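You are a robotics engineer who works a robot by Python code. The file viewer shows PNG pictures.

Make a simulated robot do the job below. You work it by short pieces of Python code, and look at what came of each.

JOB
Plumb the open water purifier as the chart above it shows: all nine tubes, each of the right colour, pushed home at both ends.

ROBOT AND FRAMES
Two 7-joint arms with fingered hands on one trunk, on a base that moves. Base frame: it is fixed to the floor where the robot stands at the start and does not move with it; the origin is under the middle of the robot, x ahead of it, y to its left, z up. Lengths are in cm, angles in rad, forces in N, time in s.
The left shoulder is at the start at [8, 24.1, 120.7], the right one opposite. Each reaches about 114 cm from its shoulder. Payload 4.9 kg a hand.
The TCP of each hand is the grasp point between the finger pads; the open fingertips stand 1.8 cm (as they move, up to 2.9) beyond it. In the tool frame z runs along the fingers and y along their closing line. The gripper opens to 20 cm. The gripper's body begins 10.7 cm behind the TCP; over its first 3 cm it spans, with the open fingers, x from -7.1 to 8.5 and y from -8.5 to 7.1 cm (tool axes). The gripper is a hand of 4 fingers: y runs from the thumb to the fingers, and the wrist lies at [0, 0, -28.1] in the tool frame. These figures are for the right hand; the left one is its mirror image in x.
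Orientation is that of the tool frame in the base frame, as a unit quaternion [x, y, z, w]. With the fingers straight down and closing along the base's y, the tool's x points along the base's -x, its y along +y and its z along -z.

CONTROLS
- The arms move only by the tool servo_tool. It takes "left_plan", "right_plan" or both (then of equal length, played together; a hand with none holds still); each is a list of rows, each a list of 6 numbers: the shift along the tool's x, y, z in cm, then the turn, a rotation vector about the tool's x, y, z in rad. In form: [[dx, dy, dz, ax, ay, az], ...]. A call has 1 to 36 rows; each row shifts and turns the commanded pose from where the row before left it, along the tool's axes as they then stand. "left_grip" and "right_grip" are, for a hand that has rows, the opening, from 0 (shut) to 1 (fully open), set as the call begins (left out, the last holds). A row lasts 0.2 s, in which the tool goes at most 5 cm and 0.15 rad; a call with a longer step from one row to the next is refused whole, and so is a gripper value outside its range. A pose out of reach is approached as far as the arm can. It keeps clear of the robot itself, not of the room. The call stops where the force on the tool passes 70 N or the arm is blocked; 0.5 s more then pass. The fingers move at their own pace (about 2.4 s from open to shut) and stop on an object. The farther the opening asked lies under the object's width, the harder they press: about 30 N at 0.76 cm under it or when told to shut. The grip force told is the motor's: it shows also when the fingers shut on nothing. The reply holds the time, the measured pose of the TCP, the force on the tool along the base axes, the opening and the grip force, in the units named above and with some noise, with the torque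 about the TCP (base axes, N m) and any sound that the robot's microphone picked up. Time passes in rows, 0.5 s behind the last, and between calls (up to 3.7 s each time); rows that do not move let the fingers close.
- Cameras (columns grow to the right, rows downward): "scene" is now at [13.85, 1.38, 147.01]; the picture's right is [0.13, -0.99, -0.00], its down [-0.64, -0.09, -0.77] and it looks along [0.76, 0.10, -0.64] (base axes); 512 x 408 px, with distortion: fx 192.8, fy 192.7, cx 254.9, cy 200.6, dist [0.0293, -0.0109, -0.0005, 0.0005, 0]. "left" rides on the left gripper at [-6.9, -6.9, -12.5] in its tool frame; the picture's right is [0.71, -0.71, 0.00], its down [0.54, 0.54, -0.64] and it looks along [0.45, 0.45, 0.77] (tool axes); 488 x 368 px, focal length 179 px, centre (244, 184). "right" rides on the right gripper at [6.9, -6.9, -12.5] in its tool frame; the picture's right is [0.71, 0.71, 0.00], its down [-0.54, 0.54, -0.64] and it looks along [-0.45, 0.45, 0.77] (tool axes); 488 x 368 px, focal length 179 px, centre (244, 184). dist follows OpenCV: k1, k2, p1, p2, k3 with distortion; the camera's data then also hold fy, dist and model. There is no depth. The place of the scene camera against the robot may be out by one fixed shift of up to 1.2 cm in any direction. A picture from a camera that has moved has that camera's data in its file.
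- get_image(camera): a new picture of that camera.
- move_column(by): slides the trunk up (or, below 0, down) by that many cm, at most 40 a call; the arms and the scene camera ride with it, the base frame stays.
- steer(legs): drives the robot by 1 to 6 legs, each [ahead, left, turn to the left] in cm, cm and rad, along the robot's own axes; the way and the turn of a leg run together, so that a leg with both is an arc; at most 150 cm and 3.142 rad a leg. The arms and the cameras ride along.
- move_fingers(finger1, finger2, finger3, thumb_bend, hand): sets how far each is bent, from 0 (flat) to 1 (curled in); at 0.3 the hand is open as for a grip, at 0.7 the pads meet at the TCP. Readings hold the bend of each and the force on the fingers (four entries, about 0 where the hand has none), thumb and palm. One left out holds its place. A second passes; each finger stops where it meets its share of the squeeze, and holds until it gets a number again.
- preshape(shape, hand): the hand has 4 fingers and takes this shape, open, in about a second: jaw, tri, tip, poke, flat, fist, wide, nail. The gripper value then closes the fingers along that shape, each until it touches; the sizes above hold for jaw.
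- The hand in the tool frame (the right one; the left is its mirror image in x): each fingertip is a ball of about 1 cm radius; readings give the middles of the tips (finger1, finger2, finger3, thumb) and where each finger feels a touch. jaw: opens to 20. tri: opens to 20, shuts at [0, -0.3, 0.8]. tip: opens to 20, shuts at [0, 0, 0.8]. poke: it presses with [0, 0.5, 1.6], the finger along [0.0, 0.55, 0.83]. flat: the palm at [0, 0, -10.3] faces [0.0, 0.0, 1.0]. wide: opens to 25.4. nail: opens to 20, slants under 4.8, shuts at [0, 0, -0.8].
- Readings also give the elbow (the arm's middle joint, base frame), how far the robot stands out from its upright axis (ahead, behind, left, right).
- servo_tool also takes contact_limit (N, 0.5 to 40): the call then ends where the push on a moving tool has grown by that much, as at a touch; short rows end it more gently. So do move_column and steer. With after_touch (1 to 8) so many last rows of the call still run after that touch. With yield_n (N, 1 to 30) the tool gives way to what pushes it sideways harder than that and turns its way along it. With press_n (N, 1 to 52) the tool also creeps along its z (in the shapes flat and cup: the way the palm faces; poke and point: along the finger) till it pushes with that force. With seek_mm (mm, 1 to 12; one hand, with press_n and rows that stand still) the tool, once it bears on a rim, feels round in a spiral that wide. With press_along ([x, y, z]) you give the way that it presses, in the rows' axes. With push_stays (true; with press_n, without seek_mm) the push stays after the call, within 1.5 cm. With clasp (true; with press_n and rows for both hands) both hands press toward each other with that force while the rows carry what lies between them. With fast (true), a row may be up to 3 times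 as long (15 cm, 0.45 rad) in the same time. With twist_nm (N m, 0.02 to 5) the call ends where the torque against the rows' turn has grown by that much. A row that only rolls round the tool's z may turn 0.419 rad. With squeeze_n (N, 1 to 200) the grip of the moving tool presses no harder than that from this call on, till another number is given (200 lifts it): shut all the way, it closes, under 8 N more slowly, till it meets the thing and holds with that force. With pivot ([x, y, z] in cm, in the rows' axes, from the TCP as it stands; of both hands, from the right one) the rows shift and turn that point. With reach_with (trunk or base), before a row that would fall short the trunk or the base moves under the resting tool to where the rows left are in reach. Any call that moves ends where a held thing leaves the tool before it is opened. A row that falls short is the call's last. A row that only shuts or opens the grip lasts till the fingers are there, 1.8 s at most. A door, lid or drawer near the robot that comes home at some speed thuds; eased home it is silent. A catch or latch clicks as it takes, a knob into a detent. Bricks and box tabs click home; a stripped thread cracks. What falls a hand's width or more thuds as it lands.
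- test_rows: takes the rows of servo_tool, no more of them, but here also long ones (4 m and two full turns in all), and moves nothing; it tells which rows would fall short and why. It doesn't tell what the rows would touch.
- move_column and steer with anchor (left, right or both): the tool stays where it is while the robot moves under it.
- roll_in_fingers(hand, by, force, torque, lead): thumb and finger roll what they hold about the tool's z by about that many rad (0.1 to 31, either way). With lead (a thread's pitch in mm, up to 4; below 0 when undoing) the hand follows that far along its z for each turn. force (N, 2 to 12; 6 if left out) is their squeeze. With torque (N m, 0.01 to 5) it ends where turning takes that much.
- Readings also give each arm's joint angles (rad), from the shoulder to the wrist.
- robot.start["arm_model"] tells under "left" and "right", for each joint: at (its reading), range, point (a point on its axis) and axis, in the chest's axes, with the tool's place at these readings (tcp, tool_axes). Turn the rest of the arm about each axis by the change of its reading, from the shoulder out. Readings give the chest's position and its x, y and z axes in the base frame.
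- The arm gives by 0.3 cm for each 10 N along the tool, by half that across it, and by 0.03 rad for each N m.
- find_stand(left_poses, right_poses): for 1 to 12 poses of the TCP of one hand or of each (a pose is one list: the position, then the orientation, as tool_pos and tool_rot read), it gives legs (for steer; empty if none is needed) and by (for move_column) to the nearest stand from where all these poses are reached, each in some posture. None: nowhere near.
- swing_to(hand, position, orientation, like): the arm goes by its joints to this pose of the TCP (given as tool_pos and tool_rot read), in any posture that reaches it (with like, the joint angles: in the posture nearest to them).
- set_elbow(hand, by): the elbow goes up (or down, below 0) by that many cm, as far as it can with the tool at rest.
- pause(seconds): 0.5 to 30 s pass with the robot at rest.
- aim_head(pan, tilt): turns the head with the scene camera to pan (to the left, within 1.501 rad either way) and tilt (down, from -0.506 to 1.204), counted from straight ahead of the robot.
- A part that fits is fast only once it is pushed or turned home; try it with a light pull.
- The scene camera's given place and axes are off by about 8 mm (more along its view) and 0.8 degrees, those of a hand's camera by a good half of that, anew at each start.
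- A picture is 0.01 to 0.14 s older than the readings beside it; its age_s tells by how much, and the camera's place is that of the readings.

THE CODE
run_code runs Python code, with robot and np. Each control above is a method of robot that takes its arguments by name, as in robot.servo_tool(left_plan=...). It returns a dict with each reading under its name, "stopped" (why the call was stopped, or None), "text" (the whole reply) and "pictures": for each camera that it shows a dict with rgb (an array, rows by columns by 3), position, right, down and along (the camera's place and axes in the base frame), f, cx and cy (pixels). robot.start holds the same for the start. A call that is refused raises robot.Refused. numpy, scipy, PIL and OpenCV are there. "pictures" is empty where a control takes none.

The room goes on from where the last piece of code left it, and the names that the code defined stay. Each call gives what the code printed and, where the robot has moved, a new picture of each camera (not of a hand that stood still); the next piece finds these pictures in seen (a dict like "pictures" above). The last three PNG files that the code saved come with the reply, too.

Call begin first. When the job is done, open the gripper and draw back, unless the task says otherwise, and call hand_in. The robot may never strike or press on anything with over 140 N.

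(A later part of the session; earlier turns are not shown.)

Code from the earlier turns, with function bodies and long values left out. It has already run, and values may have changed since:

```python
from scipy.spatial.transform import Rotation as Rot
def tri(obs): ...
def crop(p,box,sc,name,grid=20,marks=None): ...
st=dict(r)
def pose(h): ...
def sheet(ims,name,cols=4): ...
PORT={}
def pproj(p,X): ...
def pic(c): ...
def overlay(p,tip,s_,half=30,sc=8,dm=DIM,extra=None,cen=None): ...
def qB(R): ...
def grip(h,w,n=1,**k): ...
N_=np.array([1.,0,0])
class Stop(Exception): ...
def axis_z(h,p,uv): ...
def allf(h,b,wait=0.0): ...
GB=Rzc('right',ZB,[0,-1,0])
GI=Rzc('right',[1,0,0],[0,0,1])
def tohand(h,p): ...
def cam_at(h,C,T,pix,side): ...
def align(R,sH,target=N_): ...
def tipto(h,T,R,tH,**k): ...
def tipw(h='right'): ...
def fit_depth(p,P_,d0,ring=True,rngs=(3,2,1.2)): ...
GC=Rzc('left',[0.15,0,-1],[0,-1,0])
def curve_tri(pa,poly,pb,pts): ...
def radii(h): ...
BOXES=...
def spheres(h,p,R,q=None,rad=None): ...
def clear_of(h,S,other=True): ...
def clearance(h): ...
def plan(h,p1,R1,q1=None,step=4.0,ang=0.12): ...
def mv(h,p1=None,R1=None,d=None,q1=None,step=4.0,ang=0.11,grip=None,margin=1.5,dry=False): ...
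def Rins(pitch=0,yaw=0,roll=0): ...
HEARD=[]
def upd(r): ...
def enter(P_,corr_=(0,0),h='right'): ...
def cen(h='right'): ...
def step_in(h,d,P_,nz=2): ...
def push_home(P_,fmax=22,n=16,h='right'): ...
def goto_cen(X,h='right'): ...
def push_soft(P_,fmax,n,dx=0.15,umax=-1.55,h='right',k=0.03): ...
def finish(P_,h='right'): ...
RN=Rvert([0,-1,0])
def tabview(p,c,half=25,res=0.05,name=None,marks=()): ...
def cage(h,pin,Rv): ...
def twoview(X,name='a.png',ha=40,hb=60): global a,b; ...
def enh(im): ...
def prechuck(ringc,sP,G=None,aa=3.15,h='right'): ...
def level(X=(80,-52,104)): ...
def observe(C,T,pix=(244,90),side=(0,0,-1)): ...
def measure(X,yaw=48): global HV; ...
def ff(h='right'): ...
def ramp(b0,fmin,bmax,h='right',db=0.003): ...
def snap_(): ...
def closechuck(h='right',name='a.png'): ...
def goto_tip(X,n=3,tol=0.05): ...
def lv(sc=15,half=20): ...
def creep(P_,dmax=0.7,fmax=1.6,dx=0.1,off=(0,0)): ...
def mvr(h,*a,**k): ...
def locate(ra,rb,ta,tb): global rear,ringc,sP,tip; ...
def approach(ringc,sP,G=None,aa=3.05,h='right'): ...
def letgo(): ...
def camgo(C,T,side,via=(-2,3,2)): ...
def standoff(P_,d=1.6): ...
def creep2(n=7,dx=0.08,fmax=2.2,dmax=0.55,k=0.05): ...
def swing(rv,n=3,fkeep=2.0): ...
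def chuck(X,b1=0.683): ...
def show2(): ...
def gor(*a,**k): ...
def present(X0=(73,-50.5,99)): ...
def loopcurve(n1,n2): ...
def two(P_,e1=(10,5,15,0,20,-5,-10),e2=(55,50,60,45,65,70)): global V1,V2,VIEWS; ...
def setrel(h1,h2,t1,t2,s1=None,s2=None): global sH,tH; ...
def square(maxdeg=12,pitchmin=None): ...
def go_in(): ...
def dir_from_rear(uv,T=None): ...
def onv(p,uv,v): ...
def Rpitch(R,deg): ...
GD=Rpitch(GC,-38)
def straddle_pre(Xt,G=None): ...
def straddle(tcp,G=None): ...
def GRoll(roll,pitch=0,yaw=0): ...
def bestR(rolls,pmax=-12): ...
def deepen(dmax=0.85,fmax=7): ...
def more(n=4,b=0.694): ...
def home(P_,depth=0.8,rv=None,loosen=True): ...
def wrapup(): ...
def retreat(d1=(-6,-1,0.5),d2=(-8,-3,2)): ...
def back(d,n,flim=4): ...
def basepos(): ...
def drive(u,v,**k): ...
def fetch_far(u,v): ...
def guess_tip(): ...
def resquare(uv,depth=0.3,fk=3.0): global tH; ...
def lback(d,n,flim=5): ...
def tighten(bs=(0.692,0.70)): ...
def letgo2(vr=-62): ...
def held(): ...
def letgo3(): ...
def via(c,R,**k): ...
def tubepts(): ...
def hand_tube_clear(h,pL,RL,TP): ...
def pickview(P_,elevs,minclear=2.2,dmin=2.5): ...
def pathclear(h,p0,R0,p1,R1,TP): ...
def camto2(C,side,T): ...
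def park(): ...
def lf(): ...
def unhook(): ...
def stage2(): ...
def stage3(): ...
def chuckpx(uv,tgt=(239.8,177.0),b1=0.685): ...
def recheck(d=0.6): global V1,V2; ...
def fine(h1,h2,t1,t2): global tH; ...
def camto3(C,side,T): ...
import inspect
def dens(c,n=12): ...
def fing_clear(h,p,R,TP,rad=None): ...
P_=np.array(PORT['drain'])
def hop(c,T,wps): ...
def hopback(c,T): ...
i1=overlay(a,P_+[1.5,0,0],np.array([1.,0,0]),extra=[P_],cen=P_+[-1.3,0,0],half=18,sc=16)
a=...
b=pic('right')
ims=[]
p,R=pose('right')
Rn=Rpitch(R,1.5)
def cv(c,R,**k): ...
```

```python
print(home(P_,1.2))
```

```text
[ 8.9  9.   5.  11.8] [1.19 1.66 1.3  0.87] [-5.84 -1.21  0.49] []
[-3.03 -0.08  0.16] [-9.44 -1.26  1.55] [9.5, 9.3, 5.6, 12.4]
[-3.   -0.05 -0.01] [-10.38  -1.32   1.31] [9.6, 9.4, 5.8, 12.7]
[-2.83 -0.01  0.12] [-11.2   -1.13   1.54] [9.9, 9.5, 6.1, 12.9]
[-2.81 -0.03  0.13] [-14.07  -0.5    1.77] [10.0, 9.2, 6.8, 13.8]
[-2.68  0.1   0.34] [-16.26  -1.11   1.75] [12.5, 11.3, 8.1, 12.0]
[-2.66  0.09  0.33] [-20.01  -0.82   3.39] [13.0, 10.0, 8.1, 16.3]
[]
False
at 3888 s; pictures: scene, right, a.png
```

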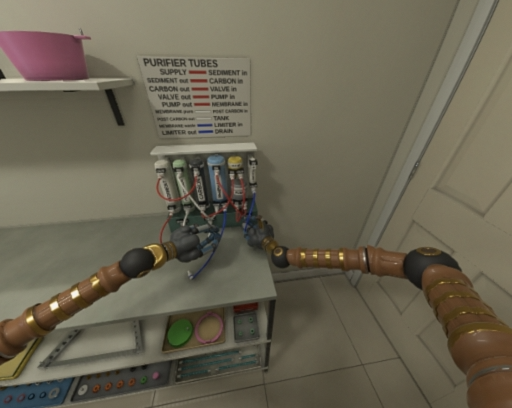

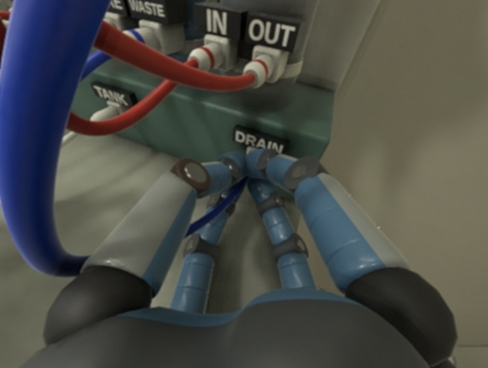

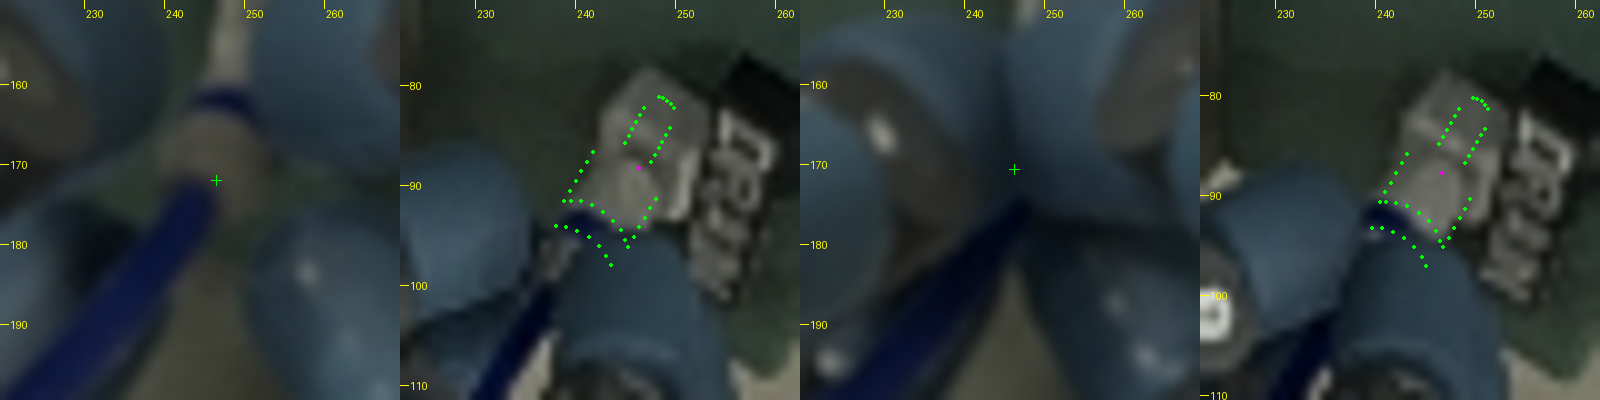

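```python
ok=finish(P_); print(ok,HEARD)
grip('right',3.5,3)
F,r=step_in('right',[-0.8,0,0.1],P_,3); F,r=step_in('right',[-0.8,0,0.1],P_,3)
a=pic('left'); print(fit_depth(a,P_,1.4)); overlay(a,P_+[1.5,0,0],N_,extra=[P_],cen=P_+[-1.3,0,0],half=18,sc=16).save('a.png')
```

```text
[-2.69  0.09  0.35] [-13.68  -0.13   2.44] [11.3, 9.6, 7.2, 14.3]
[-2.86 -0.    0.32] [-5.44  1.62  0.93] [9.4, 8.5, 6.2, 12.5]
[-2.97 -0.09  0.22] [-0.64  1.95  0.84] [8.4, 7.3, 5.5, 11.5]
[-3.01 -0.13  0.23] [2.07 2.88 0.56] [7.9, 6.2, 5.0, 10.7]
[-2.96 -0.13  0.19] [ 3.68  1.46 -0.42] [8.5, 4.3, 3.4, 0.0]
pull 3.6848170532795415 moved -0.3046025980503657
True []
[-3.88 -0.23  0.19] [ 1.49 -0.56 -0.37] [0.0, 0.0, 0.0, 0.0]
[-4.5  -0.09  0.4 ] [ 6.23 -1.8  -1.85] [0.0, 0.1, 0.0, 0.0]
(np.float64(19.92180061340332), np.float64(1.5500000000000007))
at 3898 s; pictures: scene, right, a.png
```

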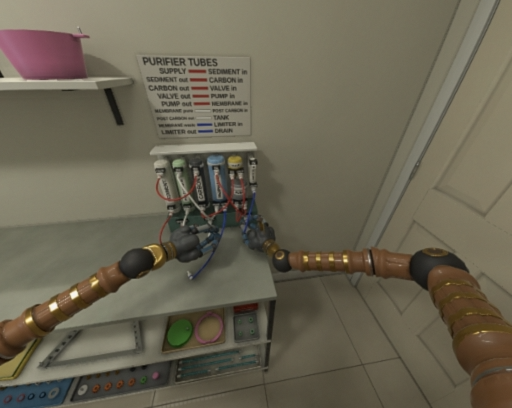

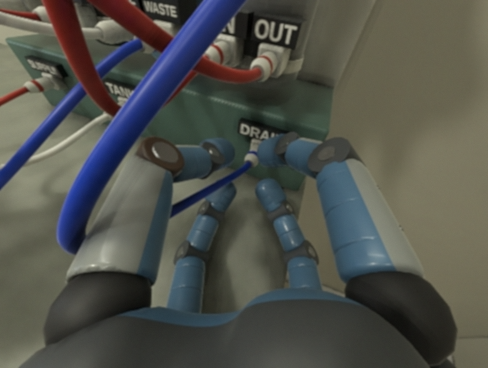

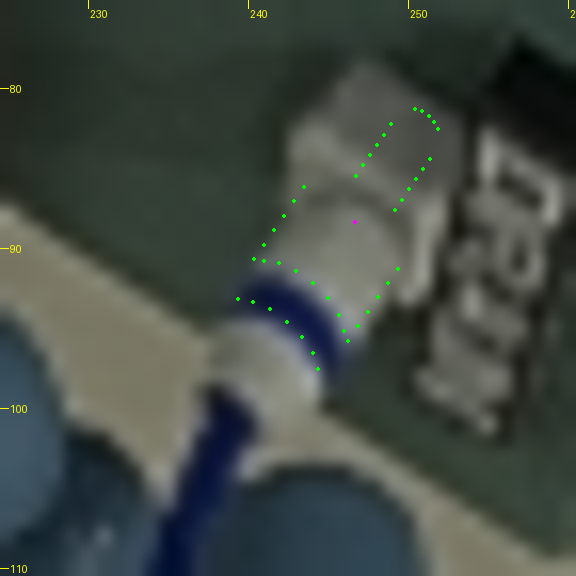

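```python
F,r=step_in('right',[0.9,0,0],P_,3)
for i in range(6):
    F,r=step_in('right',[0.0,-1.0,0.03],P_,2)
    if np.linalg.norm(F)>3: raise Stop('force')
back([0,-4,0.5],4,flim=3); back([-6,-3,2],4,flim=3); back([-8,-3,4],4,flim=3); print(pose('right')[0])
upd(robot.pause(seconds=1)); a=pic('left'); print(fit_depth(a,P_,1.4)); overlay(a,P_+[1.5,0,0],N_,extra=[P_],cen=P_+[-1.3,0,0],half=18,sc=16).save('a.png')
```

```text
[-3.88 -0.14  0.46] [ 0.98 -0.71 -0.37] [0.0, 0.0, 0.0, 0.0]
[-3.92 -1.14  0.45] [ 0.01 -0.3  -0.19] [0.1, 0.0, 0.1, 0.1]
[-3.95 -2.13  0.5 ] [0.28 0.15 0.33] [0.1, 0.1, 0.0, 0.1]
[-3.93 -3.19  0.65] [-0.28  0.2   0.1 ] [0.0, 0.0, 0.0, 0.1]
[-4.   -4.1   0.47] [-0.07  0.29  0.02] [0.1, 0.1, 0.1, 0.0]
[-3.96 -5.15  0.65] [-0.17 -0.2   0.22] [0.0, 0.0, 0.0, 0.1]
[-3.86 -6.17  0.69] [-0.15  0.02 -0.1 ] [0.0, 0.0, 0.0, 0.1]
[ 79.14 -93.04  93.29]
(np.float64(22.036488422127658), np.float64(1.5000000000000007))
at 3920 s; pictures: scene, right, a.png
```

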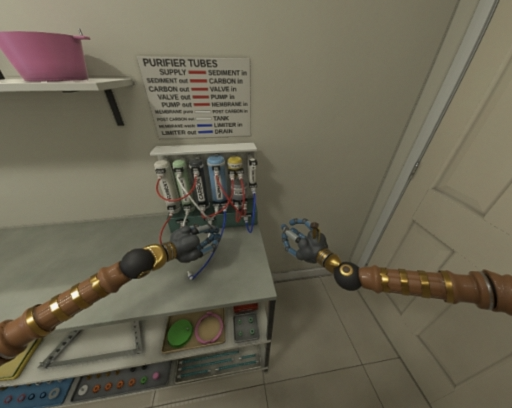

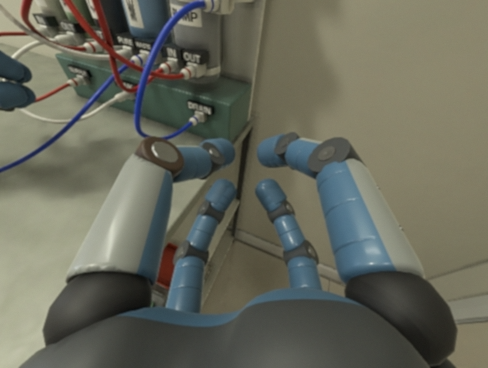

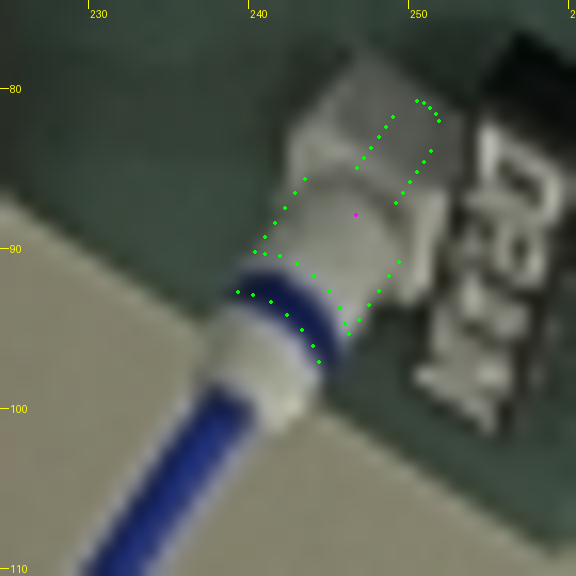

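```python
p,R=pose('left'); mvr('left',[75,-60,106],R,step=2)
Q=np.array(PORT['l_out']); c=pickview(Q,[110,120,100,130],minclear=3,dmin=3.5)
a=hop(c,Q+[-1,0,0],[(76,-70,122,0.5),(84,-86,122,0.9)])
print(fit_depth(a,Q,1.4)); overlay(a,Q+[1.5,0,0],N_,extra=[Q],cen=Q+[-1.3,0,0],half=22,sc=14).save('a.png')
```

```text
view (110, 20, 26, 0.8, np.float64(1.8)) [ 89.33 -88.94 109.74]
clear 5.7 clear 13.6 clear 8.7 
[0.13 0.15 0.19]
(np.float64(28.187496451444403), np.float64(1.2500000000000004))
at 3931 s; pictures: scene, left, a.png
```

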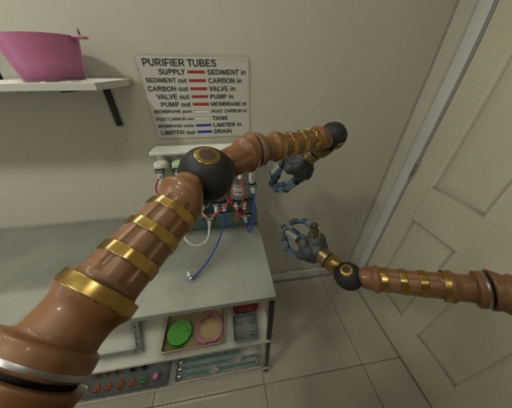

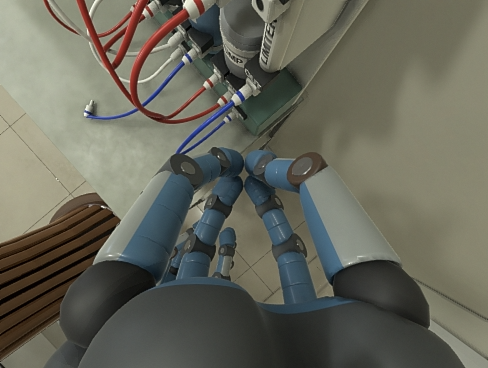

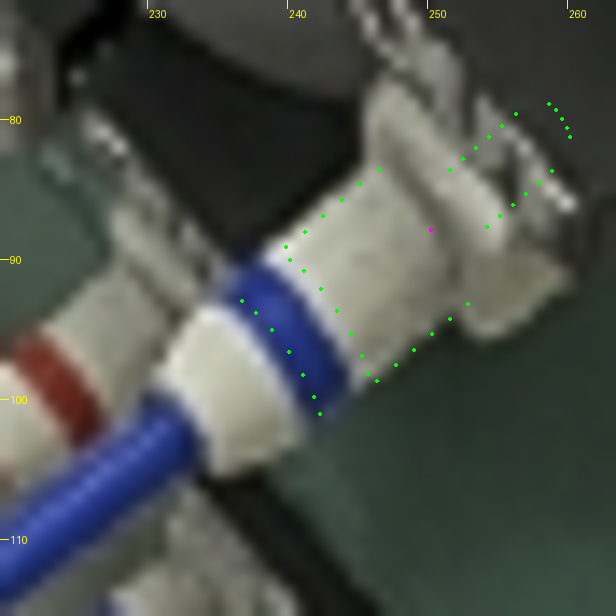

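```python
print(BOXES); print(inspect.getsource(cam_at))
def sideview(Q,elevs,h='left',offs=(2,5,8),Ds=(18,21,24,28,32),minclear=2.5,dmin=3.0,uvs=((244,90),(244,50))):
    TP=tubepts(); out=[]; T=Q+[-1,0,0]
    for el in elevs:
      for off in offs:
        for D in Ds:
          for sa in (0,30,-30,60,-60,90,-90):
           for uv in uvs:
            e=np.radians(el); o=np.radians(off); C=Q+D*np.array([-np.sin(o),np.cos(o)*np.cos(e),np.cos(o)*np.sin(e)])
            s=np.radians(sa); side=np.array([-np.cos(s),0,0])+np.sin(s)*np.array([0,np.sin(e),-np.cos(e)])
            for sg in (1,-1):
                pL,RL=cam_at(h,C,T,uv,side*sg); cl=clear_of(h,spheres(h,pL,RL))
                if min(cl.values())<minclear: continue
                if hand_tube_clear(h,pL,RL,TP)<dmin: continue
                ang=np.linalg.norm(Rot.from_matrix(RL@pose(h)[1].T).as_rotvec())
                out.append((D*0.15+off*0.12+ang*0.8+list(elevs).index(el)*0.1,el,off,D,sa*sg,uv,pL,RL))
    out.sort(key=lambda x:x[0]); print(len(out))
    for o in out[:25]:
        try: mv(h,o[6],o[7],dry=True)
        except Stop as e: continue
        print('view',o[1:6],o[6],o[7][:,2]); return o[6],o[7]
    raise Stop('no view')
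pL,RL=sideview(Q,[130,140,150,120])
```

```text
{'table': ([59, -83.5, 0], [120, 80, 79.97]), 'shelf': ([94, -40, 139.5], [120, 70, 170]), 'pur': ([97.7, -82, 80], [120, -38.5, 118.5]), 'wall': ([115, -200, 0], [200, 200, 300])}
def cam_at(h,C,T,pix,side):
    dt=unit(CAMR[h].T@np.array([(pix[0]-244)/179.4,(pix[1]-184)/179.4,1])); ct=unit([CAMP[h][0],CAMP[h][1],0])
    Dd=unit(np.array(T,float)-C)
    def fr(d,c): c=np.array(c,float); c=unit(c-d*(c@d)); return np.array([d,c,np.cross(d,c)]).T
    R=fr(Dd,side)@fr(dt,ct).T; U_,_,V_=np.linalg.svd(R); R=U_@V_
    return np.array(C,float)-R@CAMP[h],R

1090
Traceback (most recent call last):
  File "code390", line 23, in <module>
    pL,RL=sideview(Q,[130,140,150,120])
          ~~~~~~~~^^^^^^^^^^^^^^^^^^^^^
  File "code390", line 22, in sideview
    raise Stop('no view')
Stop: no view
at 3931 s; pictures: none, as the robot has not moved
```

```python
def sideview(Q,elevs,h='left',offs=(2,5,8),Ds=(18,22,26,30),minclear=2.5,dmin=3.0,uvs=((244,90),(244,50),(140,80),(350,80)),nmax=400,verbose=False):
    TP=tubepts(); out=[]; T=Q+[-1,0,0]; R0=pose(h)[1]; q0=np.array(st[h+'_joint angles'])
    for el in elevs:
      for off in offs:
        for D in Ds:
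          for sa in range(0,360,45):
           for uv in uvs:
                e=np.radians(el); o=np.radians(off); C=Q+D*np.array([-np.sin(o),np.cos(o)*np.cos(e),np.cos(o)*np.sin(e)])
                s=np.radians(sa); side=np.array([-np.cos(s),0,0])+np.sin(s)*np.array([0,np.sin(e),-np.cos(e)])
                pL,RL=cam_at(h,C,T,uv,side); cl=clear_of(h,spheres(h,pL,RL))
                if min(cl.values())<minclear: continue
                if hand_tube_clear(h,pL,RL,TP)<dmin: continue
                ang=np.linalg.norm(Rot.from_matrix(RL@R0.T).as_rotvec()); wr=pL-RL[:,2]*28
                out.append((D*0.15+off*0.12+ang*0.8+list(elevs).index(el)*0.1+max(0,wr[0]-85)*0.1,el,off,D,sa,uv,pL,RL))
    out.sort(key=lambda x:x[0]); print(len(out)); why={}
    for o in out[:nmax]:
        try: plan(h,o[6],o[7]); mv(h,o[6],o[7],dry=True)
        except Stop as e: why[str(e)[:25]]=why.get(str(e)[:25],0)+1; continue
        print('view',o[1:6],o[6],o[7][:,2],why); return o[6],o[7]
    raise Stop('no view '+str(why))
try: pL,RL=sideview(Q,[130,150,115],nmax=150)
except Stop as e: print(e)
```

```text
669
[-0.25  1.85 -2.15  0.67 -1.39  1.38  0.9 ] {'table': np.float64(22.4), 'shelf': np.float64(49.0), 'pur': np.float64(4.2), 'wall': np.float64(14.6), 'hand': np.float64(10.3)} None
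view (115, 2, 18, 135, (140, 80)) [ 95.3  -91.59 103.57] [ 0.4   0.17 -0.9 ] {'no IK in this posture': 2}
at 3931 s; pictures: scene
```

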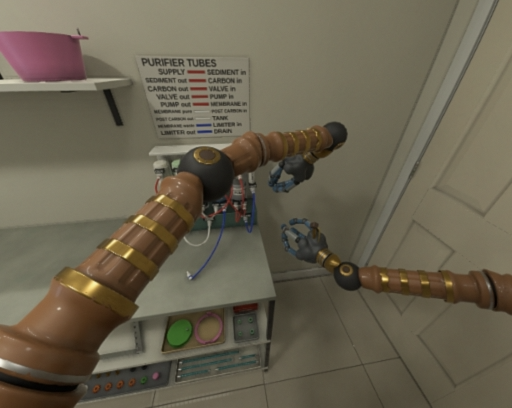

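```python
mv('left',pL,RL,step=2); upd(robot.pause(seconds=0.7)); a=pic('left')
def prof(a,names,half=20,sc=10):
    ims=[]
    for n in names:
        Q=np.array(PORT[n]); c=pproj(a,Q+[-1,0,0]); D=np.linalg.norm(Q-a['position']); hf=int(max(10,min(30,179*3.0/D)))
        c=c.astype(int); im=crop(a,(c[0]-hf,c[1]-hf,c[0]+hf,c[1]+hf),200/hf,None,grid=10)
        from PIL import ImageDraw
        ImageDraw.Draw(im).text((150,380),n+' %.2f'%fit_depth(a,Q,1.4)[1],fill=(0,255,255)); ims.append(im)
    return ims
sheet(prof(a,['l_out','drain','p_out','p_in','v_out','v_in','m_waste','m_in']),'a.png',4)
```

```text
at 3933 s; pictures: scene, left, a.png
```

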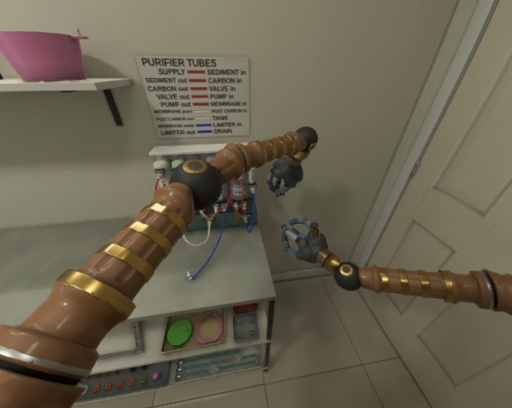

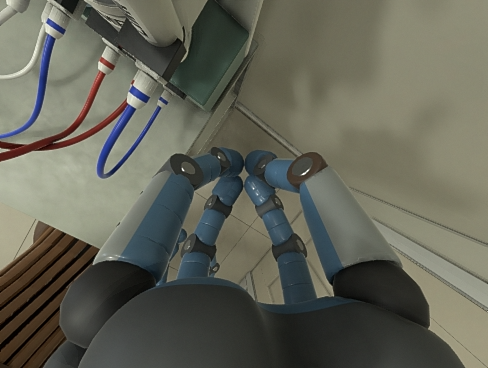

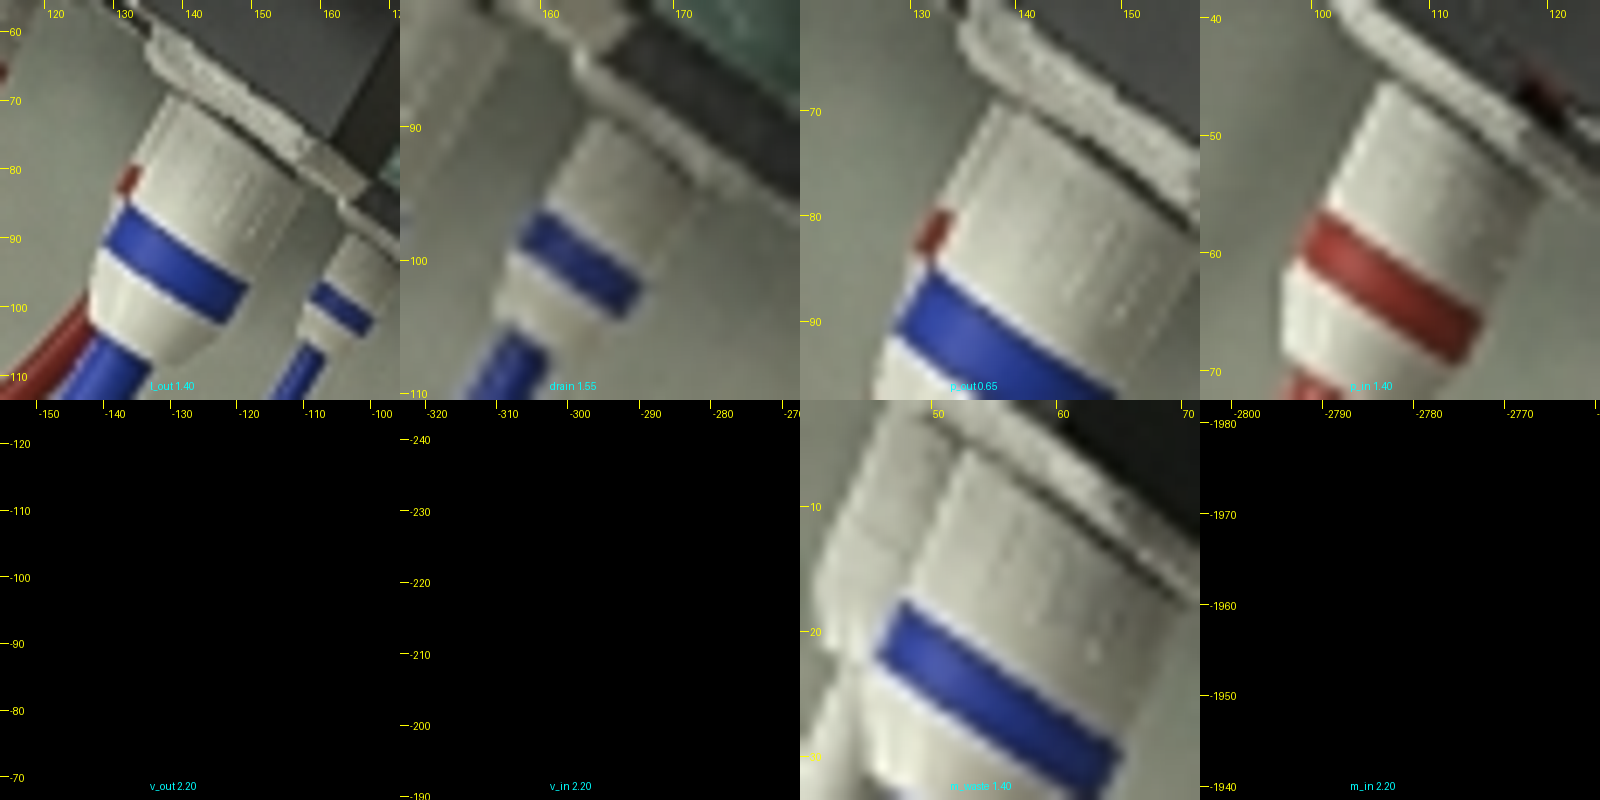

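```python
p,R=pose('left'); mvr('left',[88,-91,116],R,step=2.5); 
mvr('right',[74,-92,102],GB); mvr('right',[70,-94,99],GB)
mvr('left',[76,-74,124],GC,step=3); mvr('left',[72,-66,112],GC,step=3); upd(robot.pause(seconds=0.7)); pA=pic('left')
mvr('left',[70,-50,112],GRoll(0,0,0)@GI.T@Rot.from_rotvec([np.radians(-25),0,0]).as_matrix()@GD,step=3); upd(robot.pause(seconds=0.7)); pB=pic('left')
sheet([crop(pA,(0,0,488,260),1.6,None,grid=40),crop(pB,(0,0,488,260),1.6,None,grid=40)],'a.png',2)
```

```text
Traceback (most recent call last):
  File "code393", line 4, in <module>
    mvr('left',[70,-50,112],GRoll(0,0,0)@GI.T@Rot.from_rotvec([np.radians(-25),0,0]).as_matrix()@GD,step=3); upd(robot.pause(seconds=0.7)); pB=pic('left')
    ~~~^^^^^^^^^^^^^^^^^^^^^^^^^^^^^^^^^^^^^^^^^^^^^^^^^^^^^^^^^^^^^^^^^^^^^^^^^^^^^^^^^^^^^^^^^^^^^^^^^^^^
  File "code135", line 4, in mvr
    try: return mv(h,*a,**k)
                ~~^^^^^^^^^^
  File "code86", line 44, in mv
    path,q=plan(h,p1,R1,q1,step,ang); c0=clear_of(h,spheres(h,p0,R0)); worst={}
           ~~~~^^^^^^^^^^^^^^^^^^^^^
  File "code86", line 32, in plan
    if not cands: raise Stop('no IK in this posture')
                  ^^^^^^^^^^^^^^^^^^^^^^^^^^^^^^^^^^^
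Stop: no IK in this posture
at 3950 s; pictures: scene, right, left
```

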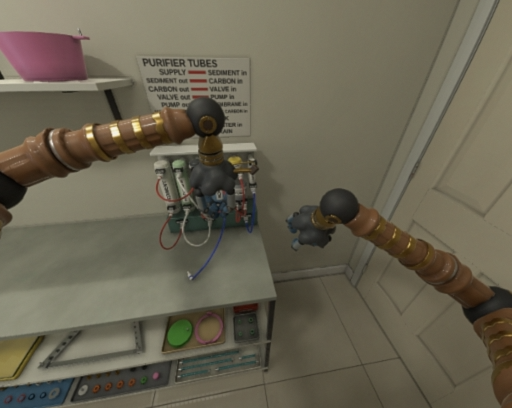

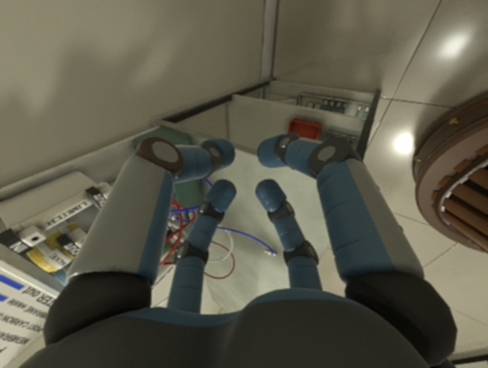

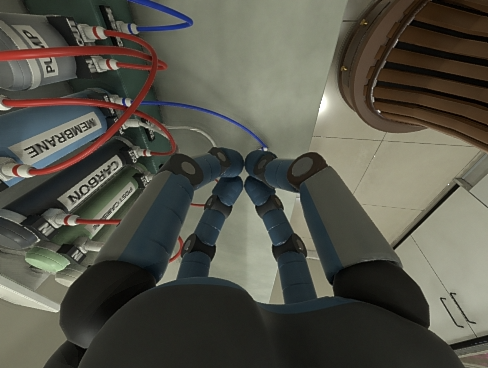

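```python
mvr('left',[76,-52,114],RN,step=3); upd(robot.pause(seconds=0.7)); pB=pic('left'); print(pA['position'],pB['position'])
c=pproj(pB,np.array([86,-66,96.])).astype(int); print(c)
sheet([crop(pA,(60,10,290,200),3.5,None,grid=20),crop(pB,(c[0]-115,max(0,c[1]-95),c[0]+115,max(0,c[1]-95)+190),3.5,None,grid=20)],'a.png',2)
```

```text
[ 70.05 -76.04 124.44] [ 83.07 -44.89 126.74]
[338 127]
at 3957 s; pictures: scene, left, a.png
```

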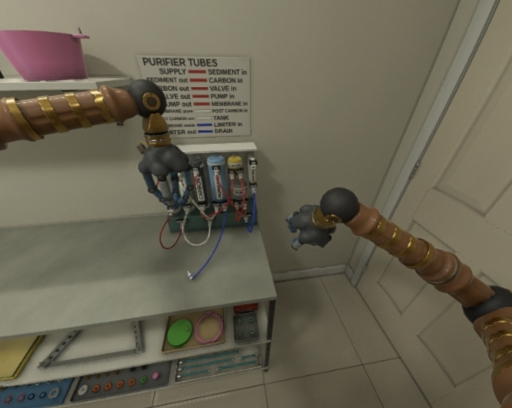

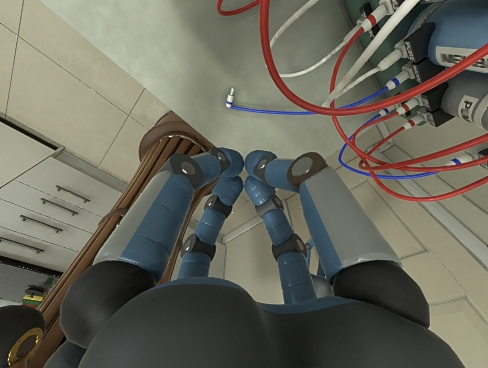

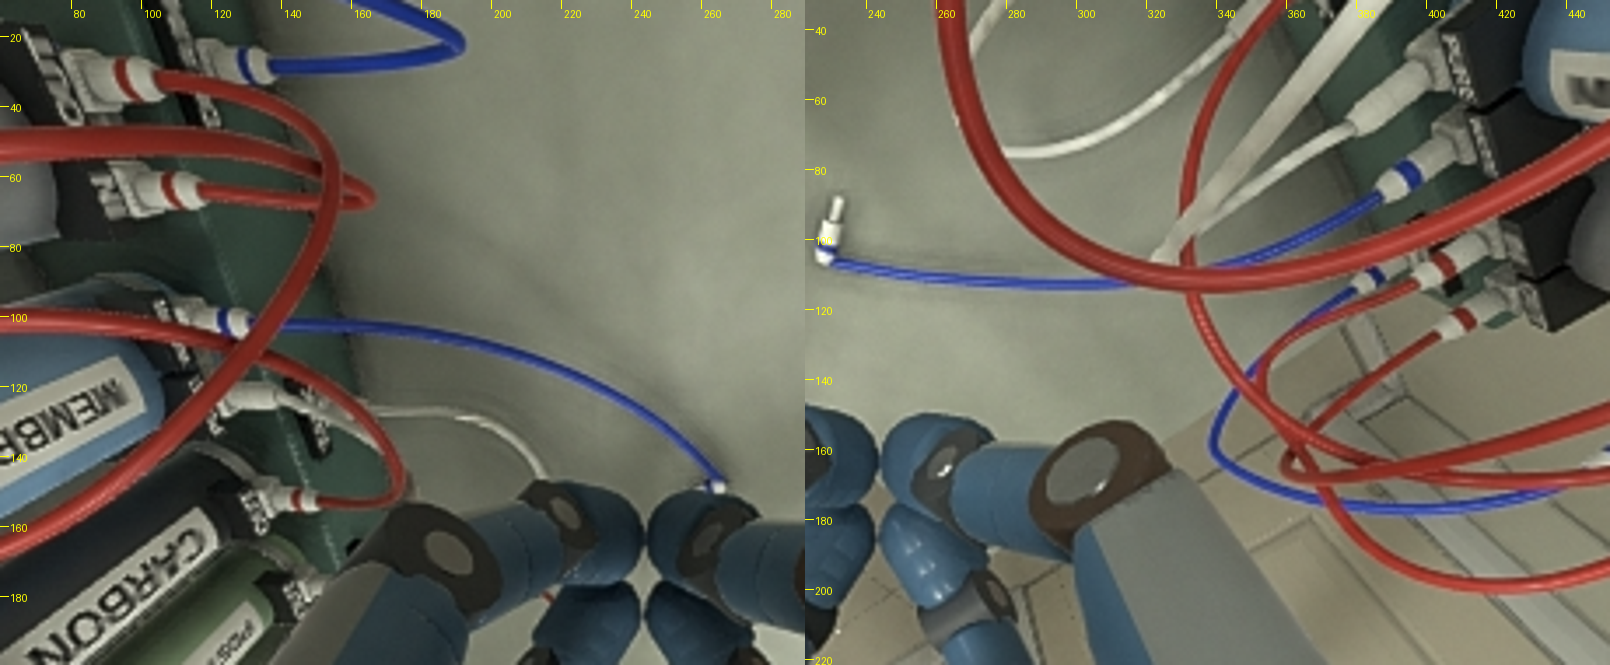

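```python
cF=curve_tri(pA,[(131,102),(160,102),(180,105),(200,110),(220,118),(240,129),(255,139),(264,146)],pB,[(386,89),(370,97),(355,103),(342,107),(312,113),(290,113),(270,112),(250,110),(231,106)]); print(cF)
cB=curve_tri(pA,[(60,101),(100,101),(120,106),(140,114),(160,127),(172,140),(174,148),(168,153),(150,153)],pB,[(357,32),(340,55),(333,80),(331,100),(334,120),(345,140),(362,155),(385,165),(420,169),(453,168)]); print(cB)
cD=curve_tri(pA,[(107,33),(130,36),(147,45),(154,58),(153,75),(145,95),(130,112),(110,133),(85,153),(60,166)],pB,[(403,127),(385,139),(368,154),(360,163),(368,169),(400,166),(453,151)]); print(cD)
cC=curve_tri(pA,[(117,64),(140,66),(160,67),(166,66),(160,61),(140,55),(110,51),(60,51)],pB,[(398,112),(375,121),(358,130),(353,141),(360,155),(372,175),(390,192),(420,199),(453,194)]); print(cC)
print(loopcurve('pc_in','m_pure')[:30:3]); print(PORT['m_pure'],PORT['pc_in'],PORT['tank'],PORT['pc_out'])
```

```text
[[ 94.81 -66.64  94.08]
 [ 92.69 -66.53  93.38]
 [ 90.6  -66.33  92.25]
 [ 88.76 -65.86  91.4 ]
 [ 84.15 -64.08  88.92]
 [ 80.77 -61.81  86.69]
 [ 77.54 -59.21  84.82]
 [ 74.2  -56.16  82.92]
 [ 71.18 -52.79  80.68]]
[[ 94.43 -56.19  93.77]
 [ 92.58 -58.55  89.63]
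 [ 88.8  -58.42  95.94]
 [ 87.01 -59.99  97.62]
 [ 85.72 -62.1   99.38]
 [ 85.04 -62.9  103.96]
 [ 85.84 -67.55 103.38]
 [ 87.3  -69.65 105.35]
 [ 89.84 -70.73 107.76]
 [ 91.66 -71.   108.79]]
[[ 91.06 -65.82 104.66]
 [ 91.55 -75.76  94.42]
 [ 87.6  -74.9   96.42]
 [ 85.3  -71.87 100.37]
 [ 85.41 -69.93 104.21]
 [ 87.9  -67.24 108.7 ]
 [ 91.33 -65.38 111.56]]
[[ 95.76 -73.71  92.18]
 [ 91.87 -71.93  92.84]
 [ 88.88 -71.8   92.37]
 [ 86.96 -72.1   94.03]
 [ 86.21 -72.55  97.95]
 [ 85.56 -73.25 102.79]
 [ 85.97 -74.76 106.14]
 [ 87.92 -74.99 108.73]
 [ 90.04 -75.18 108.63]]
[[ 94.97 -49.52 112.58]
 [ 91.5  -49.92 111.26]
 [ 88.82 -50.99 109.17]
 [ 86.95 -52.57 106.56]
 [ 85.88 -54.47 103.68]
 [ 85.61 -56.52 100.77]
 [ 86.15 -58.54  98.07]
 [ 87.49 -60.36  95.84]
 [ 89.63 -61.79  94.32]
 [ 92.57 -62.66  93.76]]
[ 97.78 -62.84  94.03] [ 97.77 -49.52 112.58] [ 97.81 -58.73  85.82] [ 97.8  -49.51  94.03]
at 3957 s; pictures: none, as the robot has not moved
```

```python
LB=dens([(94.9,-56.3,94),(92,-56.8,94.2),(88.8,-58.4,95.9),(87,-60,97.6),(85.7,-62.1,99.4),(85.4,-64.7,101.4),(85.8,-67.5,103.4),(87.3,-69.65,105.35),(89.8,-70.7,107.8),(92,-71,109.3),(95,-71.15,110.2)],4)
LD=dens([(95,-76.1,94),(91.55,-75.76,94.4),(87.6,-74.9,96.4),(85.3,-71.9,100.4),(85.4,-69.9,104.2),(87.9,-67.2,108.7),(91.3,-65.4,111.6),(95,-64.7,112.5)],5)
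LC=dens([(95,-72.3,94),(91.9,-71.9,92.8),(88.9,-71.8,92.4),(87,-72.1,94),(86.2,-72.55,98),(85.56,-73.25,102.8),(86,-74.5,106.1),(87.9,-74.9,108.7),(91,-74.8,110),(95,-74.75,110.2)],4)
LE=loopcurve('pc_in','m_pure'); LT=loopcurve('pc_out','tank'); LG=loopcurve('l_out','drain')
RP=np.concatenate([LB,LD,LC,LE,LT,LG])
def Ryaw(R,deg): return Rot.from_rotvec([0,0,np.radians(deg)]).as_matrix()@R
GF=Ryaw(Rpitch(GD,3),-28); print(GF[:,2])
Xt=np.array([83.6,-63.7,88.55]); tcp=Xt+GF[:,2]*1.5
grip('left',4.5,4,squeeze_n=30)
for s in (0,2,5,10): print(s,fing_clear('left',tcp-GF[:,2]*s,GF,RP),round(hand_tube_clear('left',tcp-GF[:,2]*s,GF,RP),1))
for nm,p_,R_ in (('pre',tcp-GF[:,2]*13,GF),('in',tcp,GF),('hook',[81,-66,100.5],Rpitch(GC,-12))):
    try: print(nm,fing_clear('left',np.array(p_),R_,RP)); mv('left',p_,R_,dry=True)
    except Stop as e: print(nm,e)
for p_ in ([64,-70,89],[66,-68,89],[73.5,-66,87.5]):
    try: mv('right',p_,GB,dry=True)
    except Stop as e: print(p_,e)
```

```text
[ 0.61 -0.32 -0.73]
0 [4.41 0.64 1.32 7.23] 1.1
2 [5.34 0.49 2.24 7.24] 1.4
5 [5.89 1.17 3.73 7.76] 2.3
10 [6.17 3.53 6.23 9.62] 4.6
pre [ 6.93  5.04  8.08 10.64]
[ 0.99  1.97 -1.9   2.34 -2.39  0.77 -0.85] {'table': np.float64(13.6), 'shelf': np.float64(15.6), 'pur': np.float64(14.6), 'wall': np.float64(30.1), 'hand': np.float64(20.0)} None
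in [4.41 0.64 1.32 7.23]
[ 0.64  2.   -2.28  2.06 -2.67  0.59 -0.48] {'table': np.float64(4.2), 'shelf': np.float64(15.7), 'pur': np.float64(9.0), 'wall': np.float64(26.3), 'hand': np.float64(16.9)} None
hook [0.49 0.71 5.16 5.84]
[ 0.64  1.96 -1.76  1.89 -1.62  1.22 -0.92] {'table': np.float64(17.8), 'shelf': np.float64(15.4), 'pur': np.float64(10.9), 'wall': np.float64(27.2), 'hand': np.float64(13.1)} None
[ 0.42  1.28 -1.63  2.27  0.73 -1.75 -0.76] {'table': np.float64(6.1), 'shelf': np.float64(55.4), 'pur': np.float64(26.1), 'wall': np.float64(42.5), 'hand': np.float64(18.9)} None
[ 0.36  1.28 -1.61  2.2   0.73 -1.74 -0.78] {'table': np.float64(6.1), 'shelf': np.float64(53.0), 'pur': np.float64(25.6), 'wall': np.float64(42.1), 'hand': np.float64(16.6)} None
[ 0.3   1.28 -1.58  1.98  0.72 -1.62 -0.89] {'table': np.float64(4.6), 'shelf': np.float64(47.4), 'pur': np.float64(20.9), 'wall': np.float64(38.2), 'hand': np.float64(12.9)} None
at 3959 s; pictures: scene, left
```

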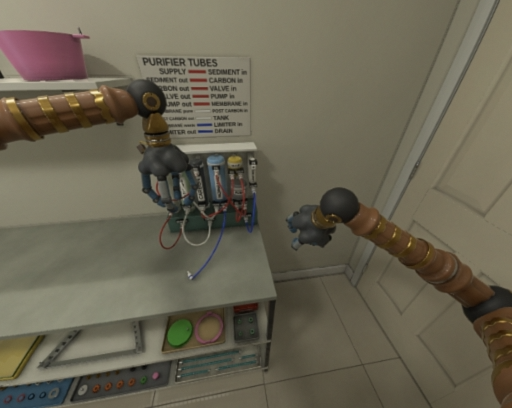

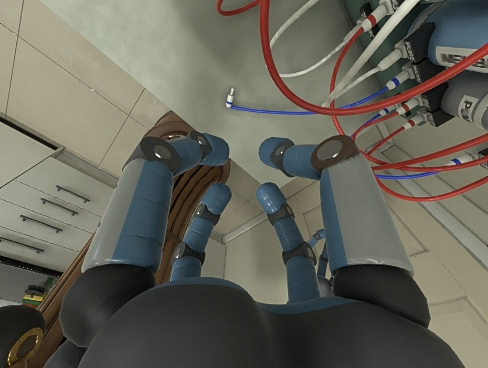

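```python
Xt=np.array([82.8,-63.2,88.05]); tcp=Xt+GF[:,2]*1.5
mvr('left',[72,-56,108],Rot.from_rotvec(Rot.from_matrix(GF@RN.T).as_rotvec()*0.6).as_matrix()@RN,step=3)
mvr('left',tcp-GF[:,2]*13,GF,step=3); mvr('left',tcp-GF[:,2]*6,GF,step=2); upd(robot.pause(seconds=0.5)); p=pic('left')
crop(p,(150,70,340,240),4,'a.png',grid=20,marks=pproj(p,Xt))
```

```text
at 3968 s; pictures: scene, left, a.png
```

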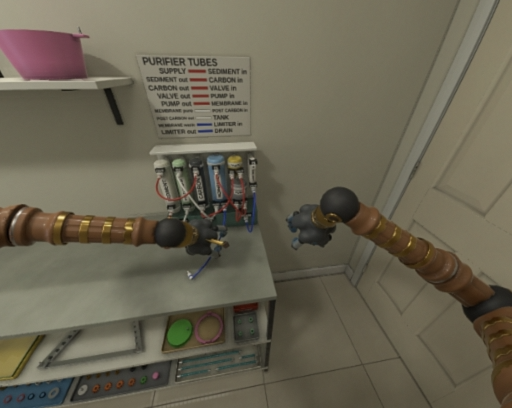

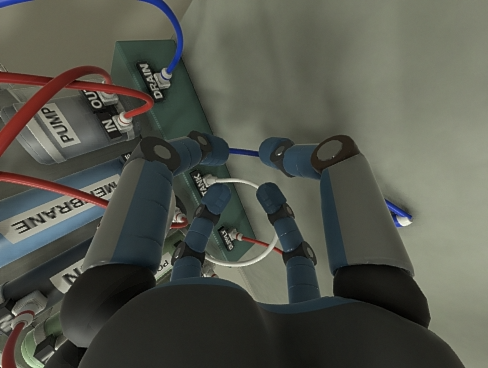

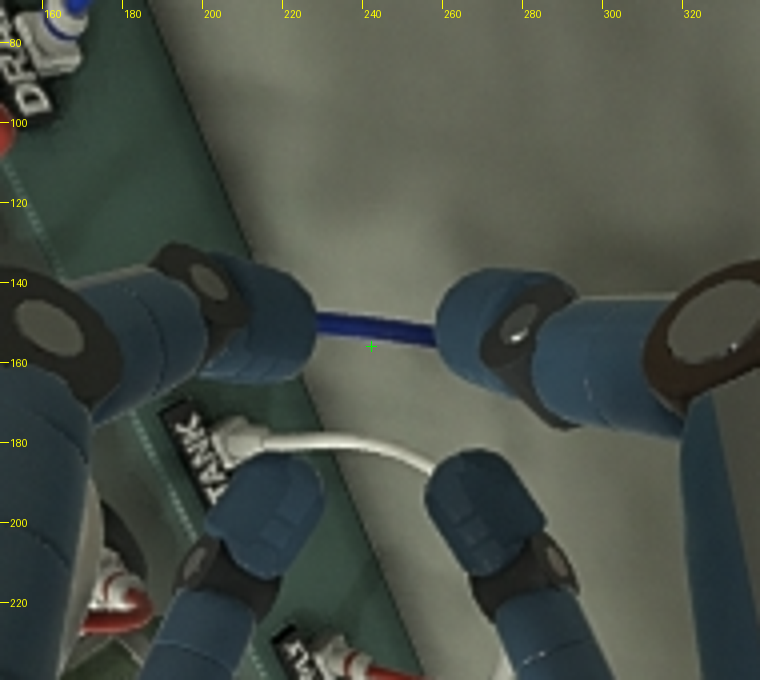

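```python
X2=curve_tri(pB,[(386,89),(370,97),(355,103),(342,107),(312,113),(290,113),(270,112),(250,110),(231,106)],p,[(242,151.7)]); print(X2)
X3=curve_tri(pA,[(131,102),(160,102),(180,105),(200,110),(220,118),(240,129),(255,139),(264,146)],p,[(242,151.7)]); print(X3)
Xt=X2[0]; 
if np.linalg.norm(Xt-[82.8,-63.2,88.05])<1.6:
    tcp=Xt+GF[:,2]*1.5; print(tcp); i1=straddle(tcp,GF); lf(); sheet([i1],'a.png',1)
```

```text
[[ 83.02 -63.57  87.69]]
[[114.42 -57.05  62.12]]
[ 83.93 -64.05  86.6 ]
[0.68, 0.68, 0.68, 0.69] [[-1.33, 0.03, 0.92], [0.08, 1.26, 0.84], [1.27, -0.03, 0.87], [-0.04, -1.31, 0.85]] [0.0, 0.1, 0.0, 0.1, 0.1, 0.1] 0.37 {}
left [ 83.77 -63.95  86.56] [ 0.38 -0.06  0.26]
at 3975 s; pictures: scene, left, a.png
```

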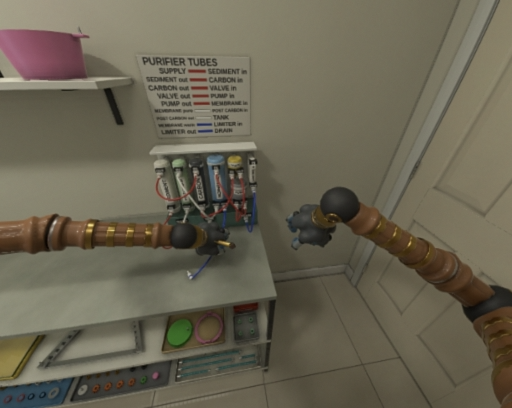

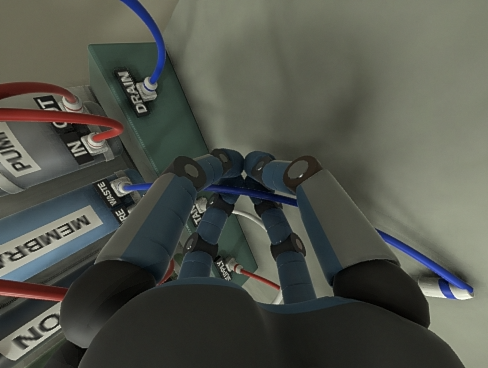

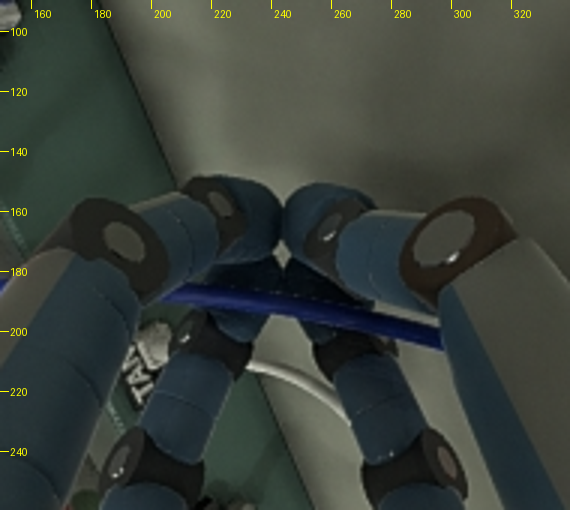

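```python
for p_,R_ in (([81.8,-65,91.5],Ryaw(Rpitch(GD,5),-14)),([81.0,-65.5,96],Rpitch(GC,-27)),([81.0,-65.5,99],Rpitch(GC,-20)),([81.0,-65.5,100.7],Rpitch(GC,-16))):
    print(fing_clear('left',np.array(p_),R_,RP)); mvr('left',p_,R_,step=0.8); F=lf()
    if np.linalg.norm(F)>3: break
upd(robot.pause(seconds=1.5))
```

```text
[4.09 2.03 6.97 7.69]
left [ 81.9  -65.14  91.61] [ 0.14 -0.08 -0.07]
[2.06 2.37 5.81 6.55]
left [ 81.04 -65.58  95.96] [ 1.03  0.03 -0.48]
[1.4  1.88 4.31 4.8 ]
left [ 81.07 -65.34  98.97] [ 2.15 -0.07 -0.99]
[1.37 1.63 3.76 4.07]
left [ 80.92 -65.59 100.72] [ 2.28  0.04 -1.95]
at 3985 s; pictures: scene, left
```

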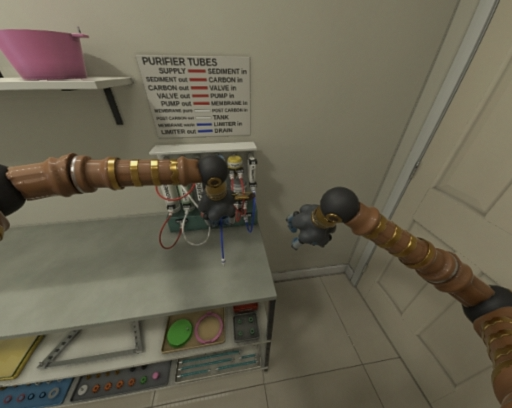

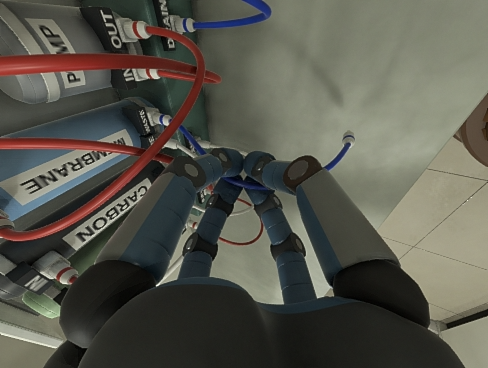

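```python
mvr('left',d=[0.5,0,-0.2],step=0.5); lf(); upd(robot.pause(seconds=1))
a=pic('left'); ps=pic('scene'); X,e=tri([(a,348.5,140),(ps,222.5,258.5)]); print(X,e)
mvr('right',[66,-80,94],GB,grip=12)
mvr('right',[X[0]-8.5,X[1]-3,max(X[2]+1.5,88)],GB,step=2); upd(robot.pause(seconds=1.0))
twoview(X+[0,0,-1.5],ha=25,hb=35)
```

```text
left [ 81.31 -65.56 100.49] [-0.39 -0.12 -0.27]
[ 72.41 -64.16  85.64] [array([-2.2,  2.8]), array([1. , 0.4])]
at 3992 s; pictures: scene, right, left, a.png
```

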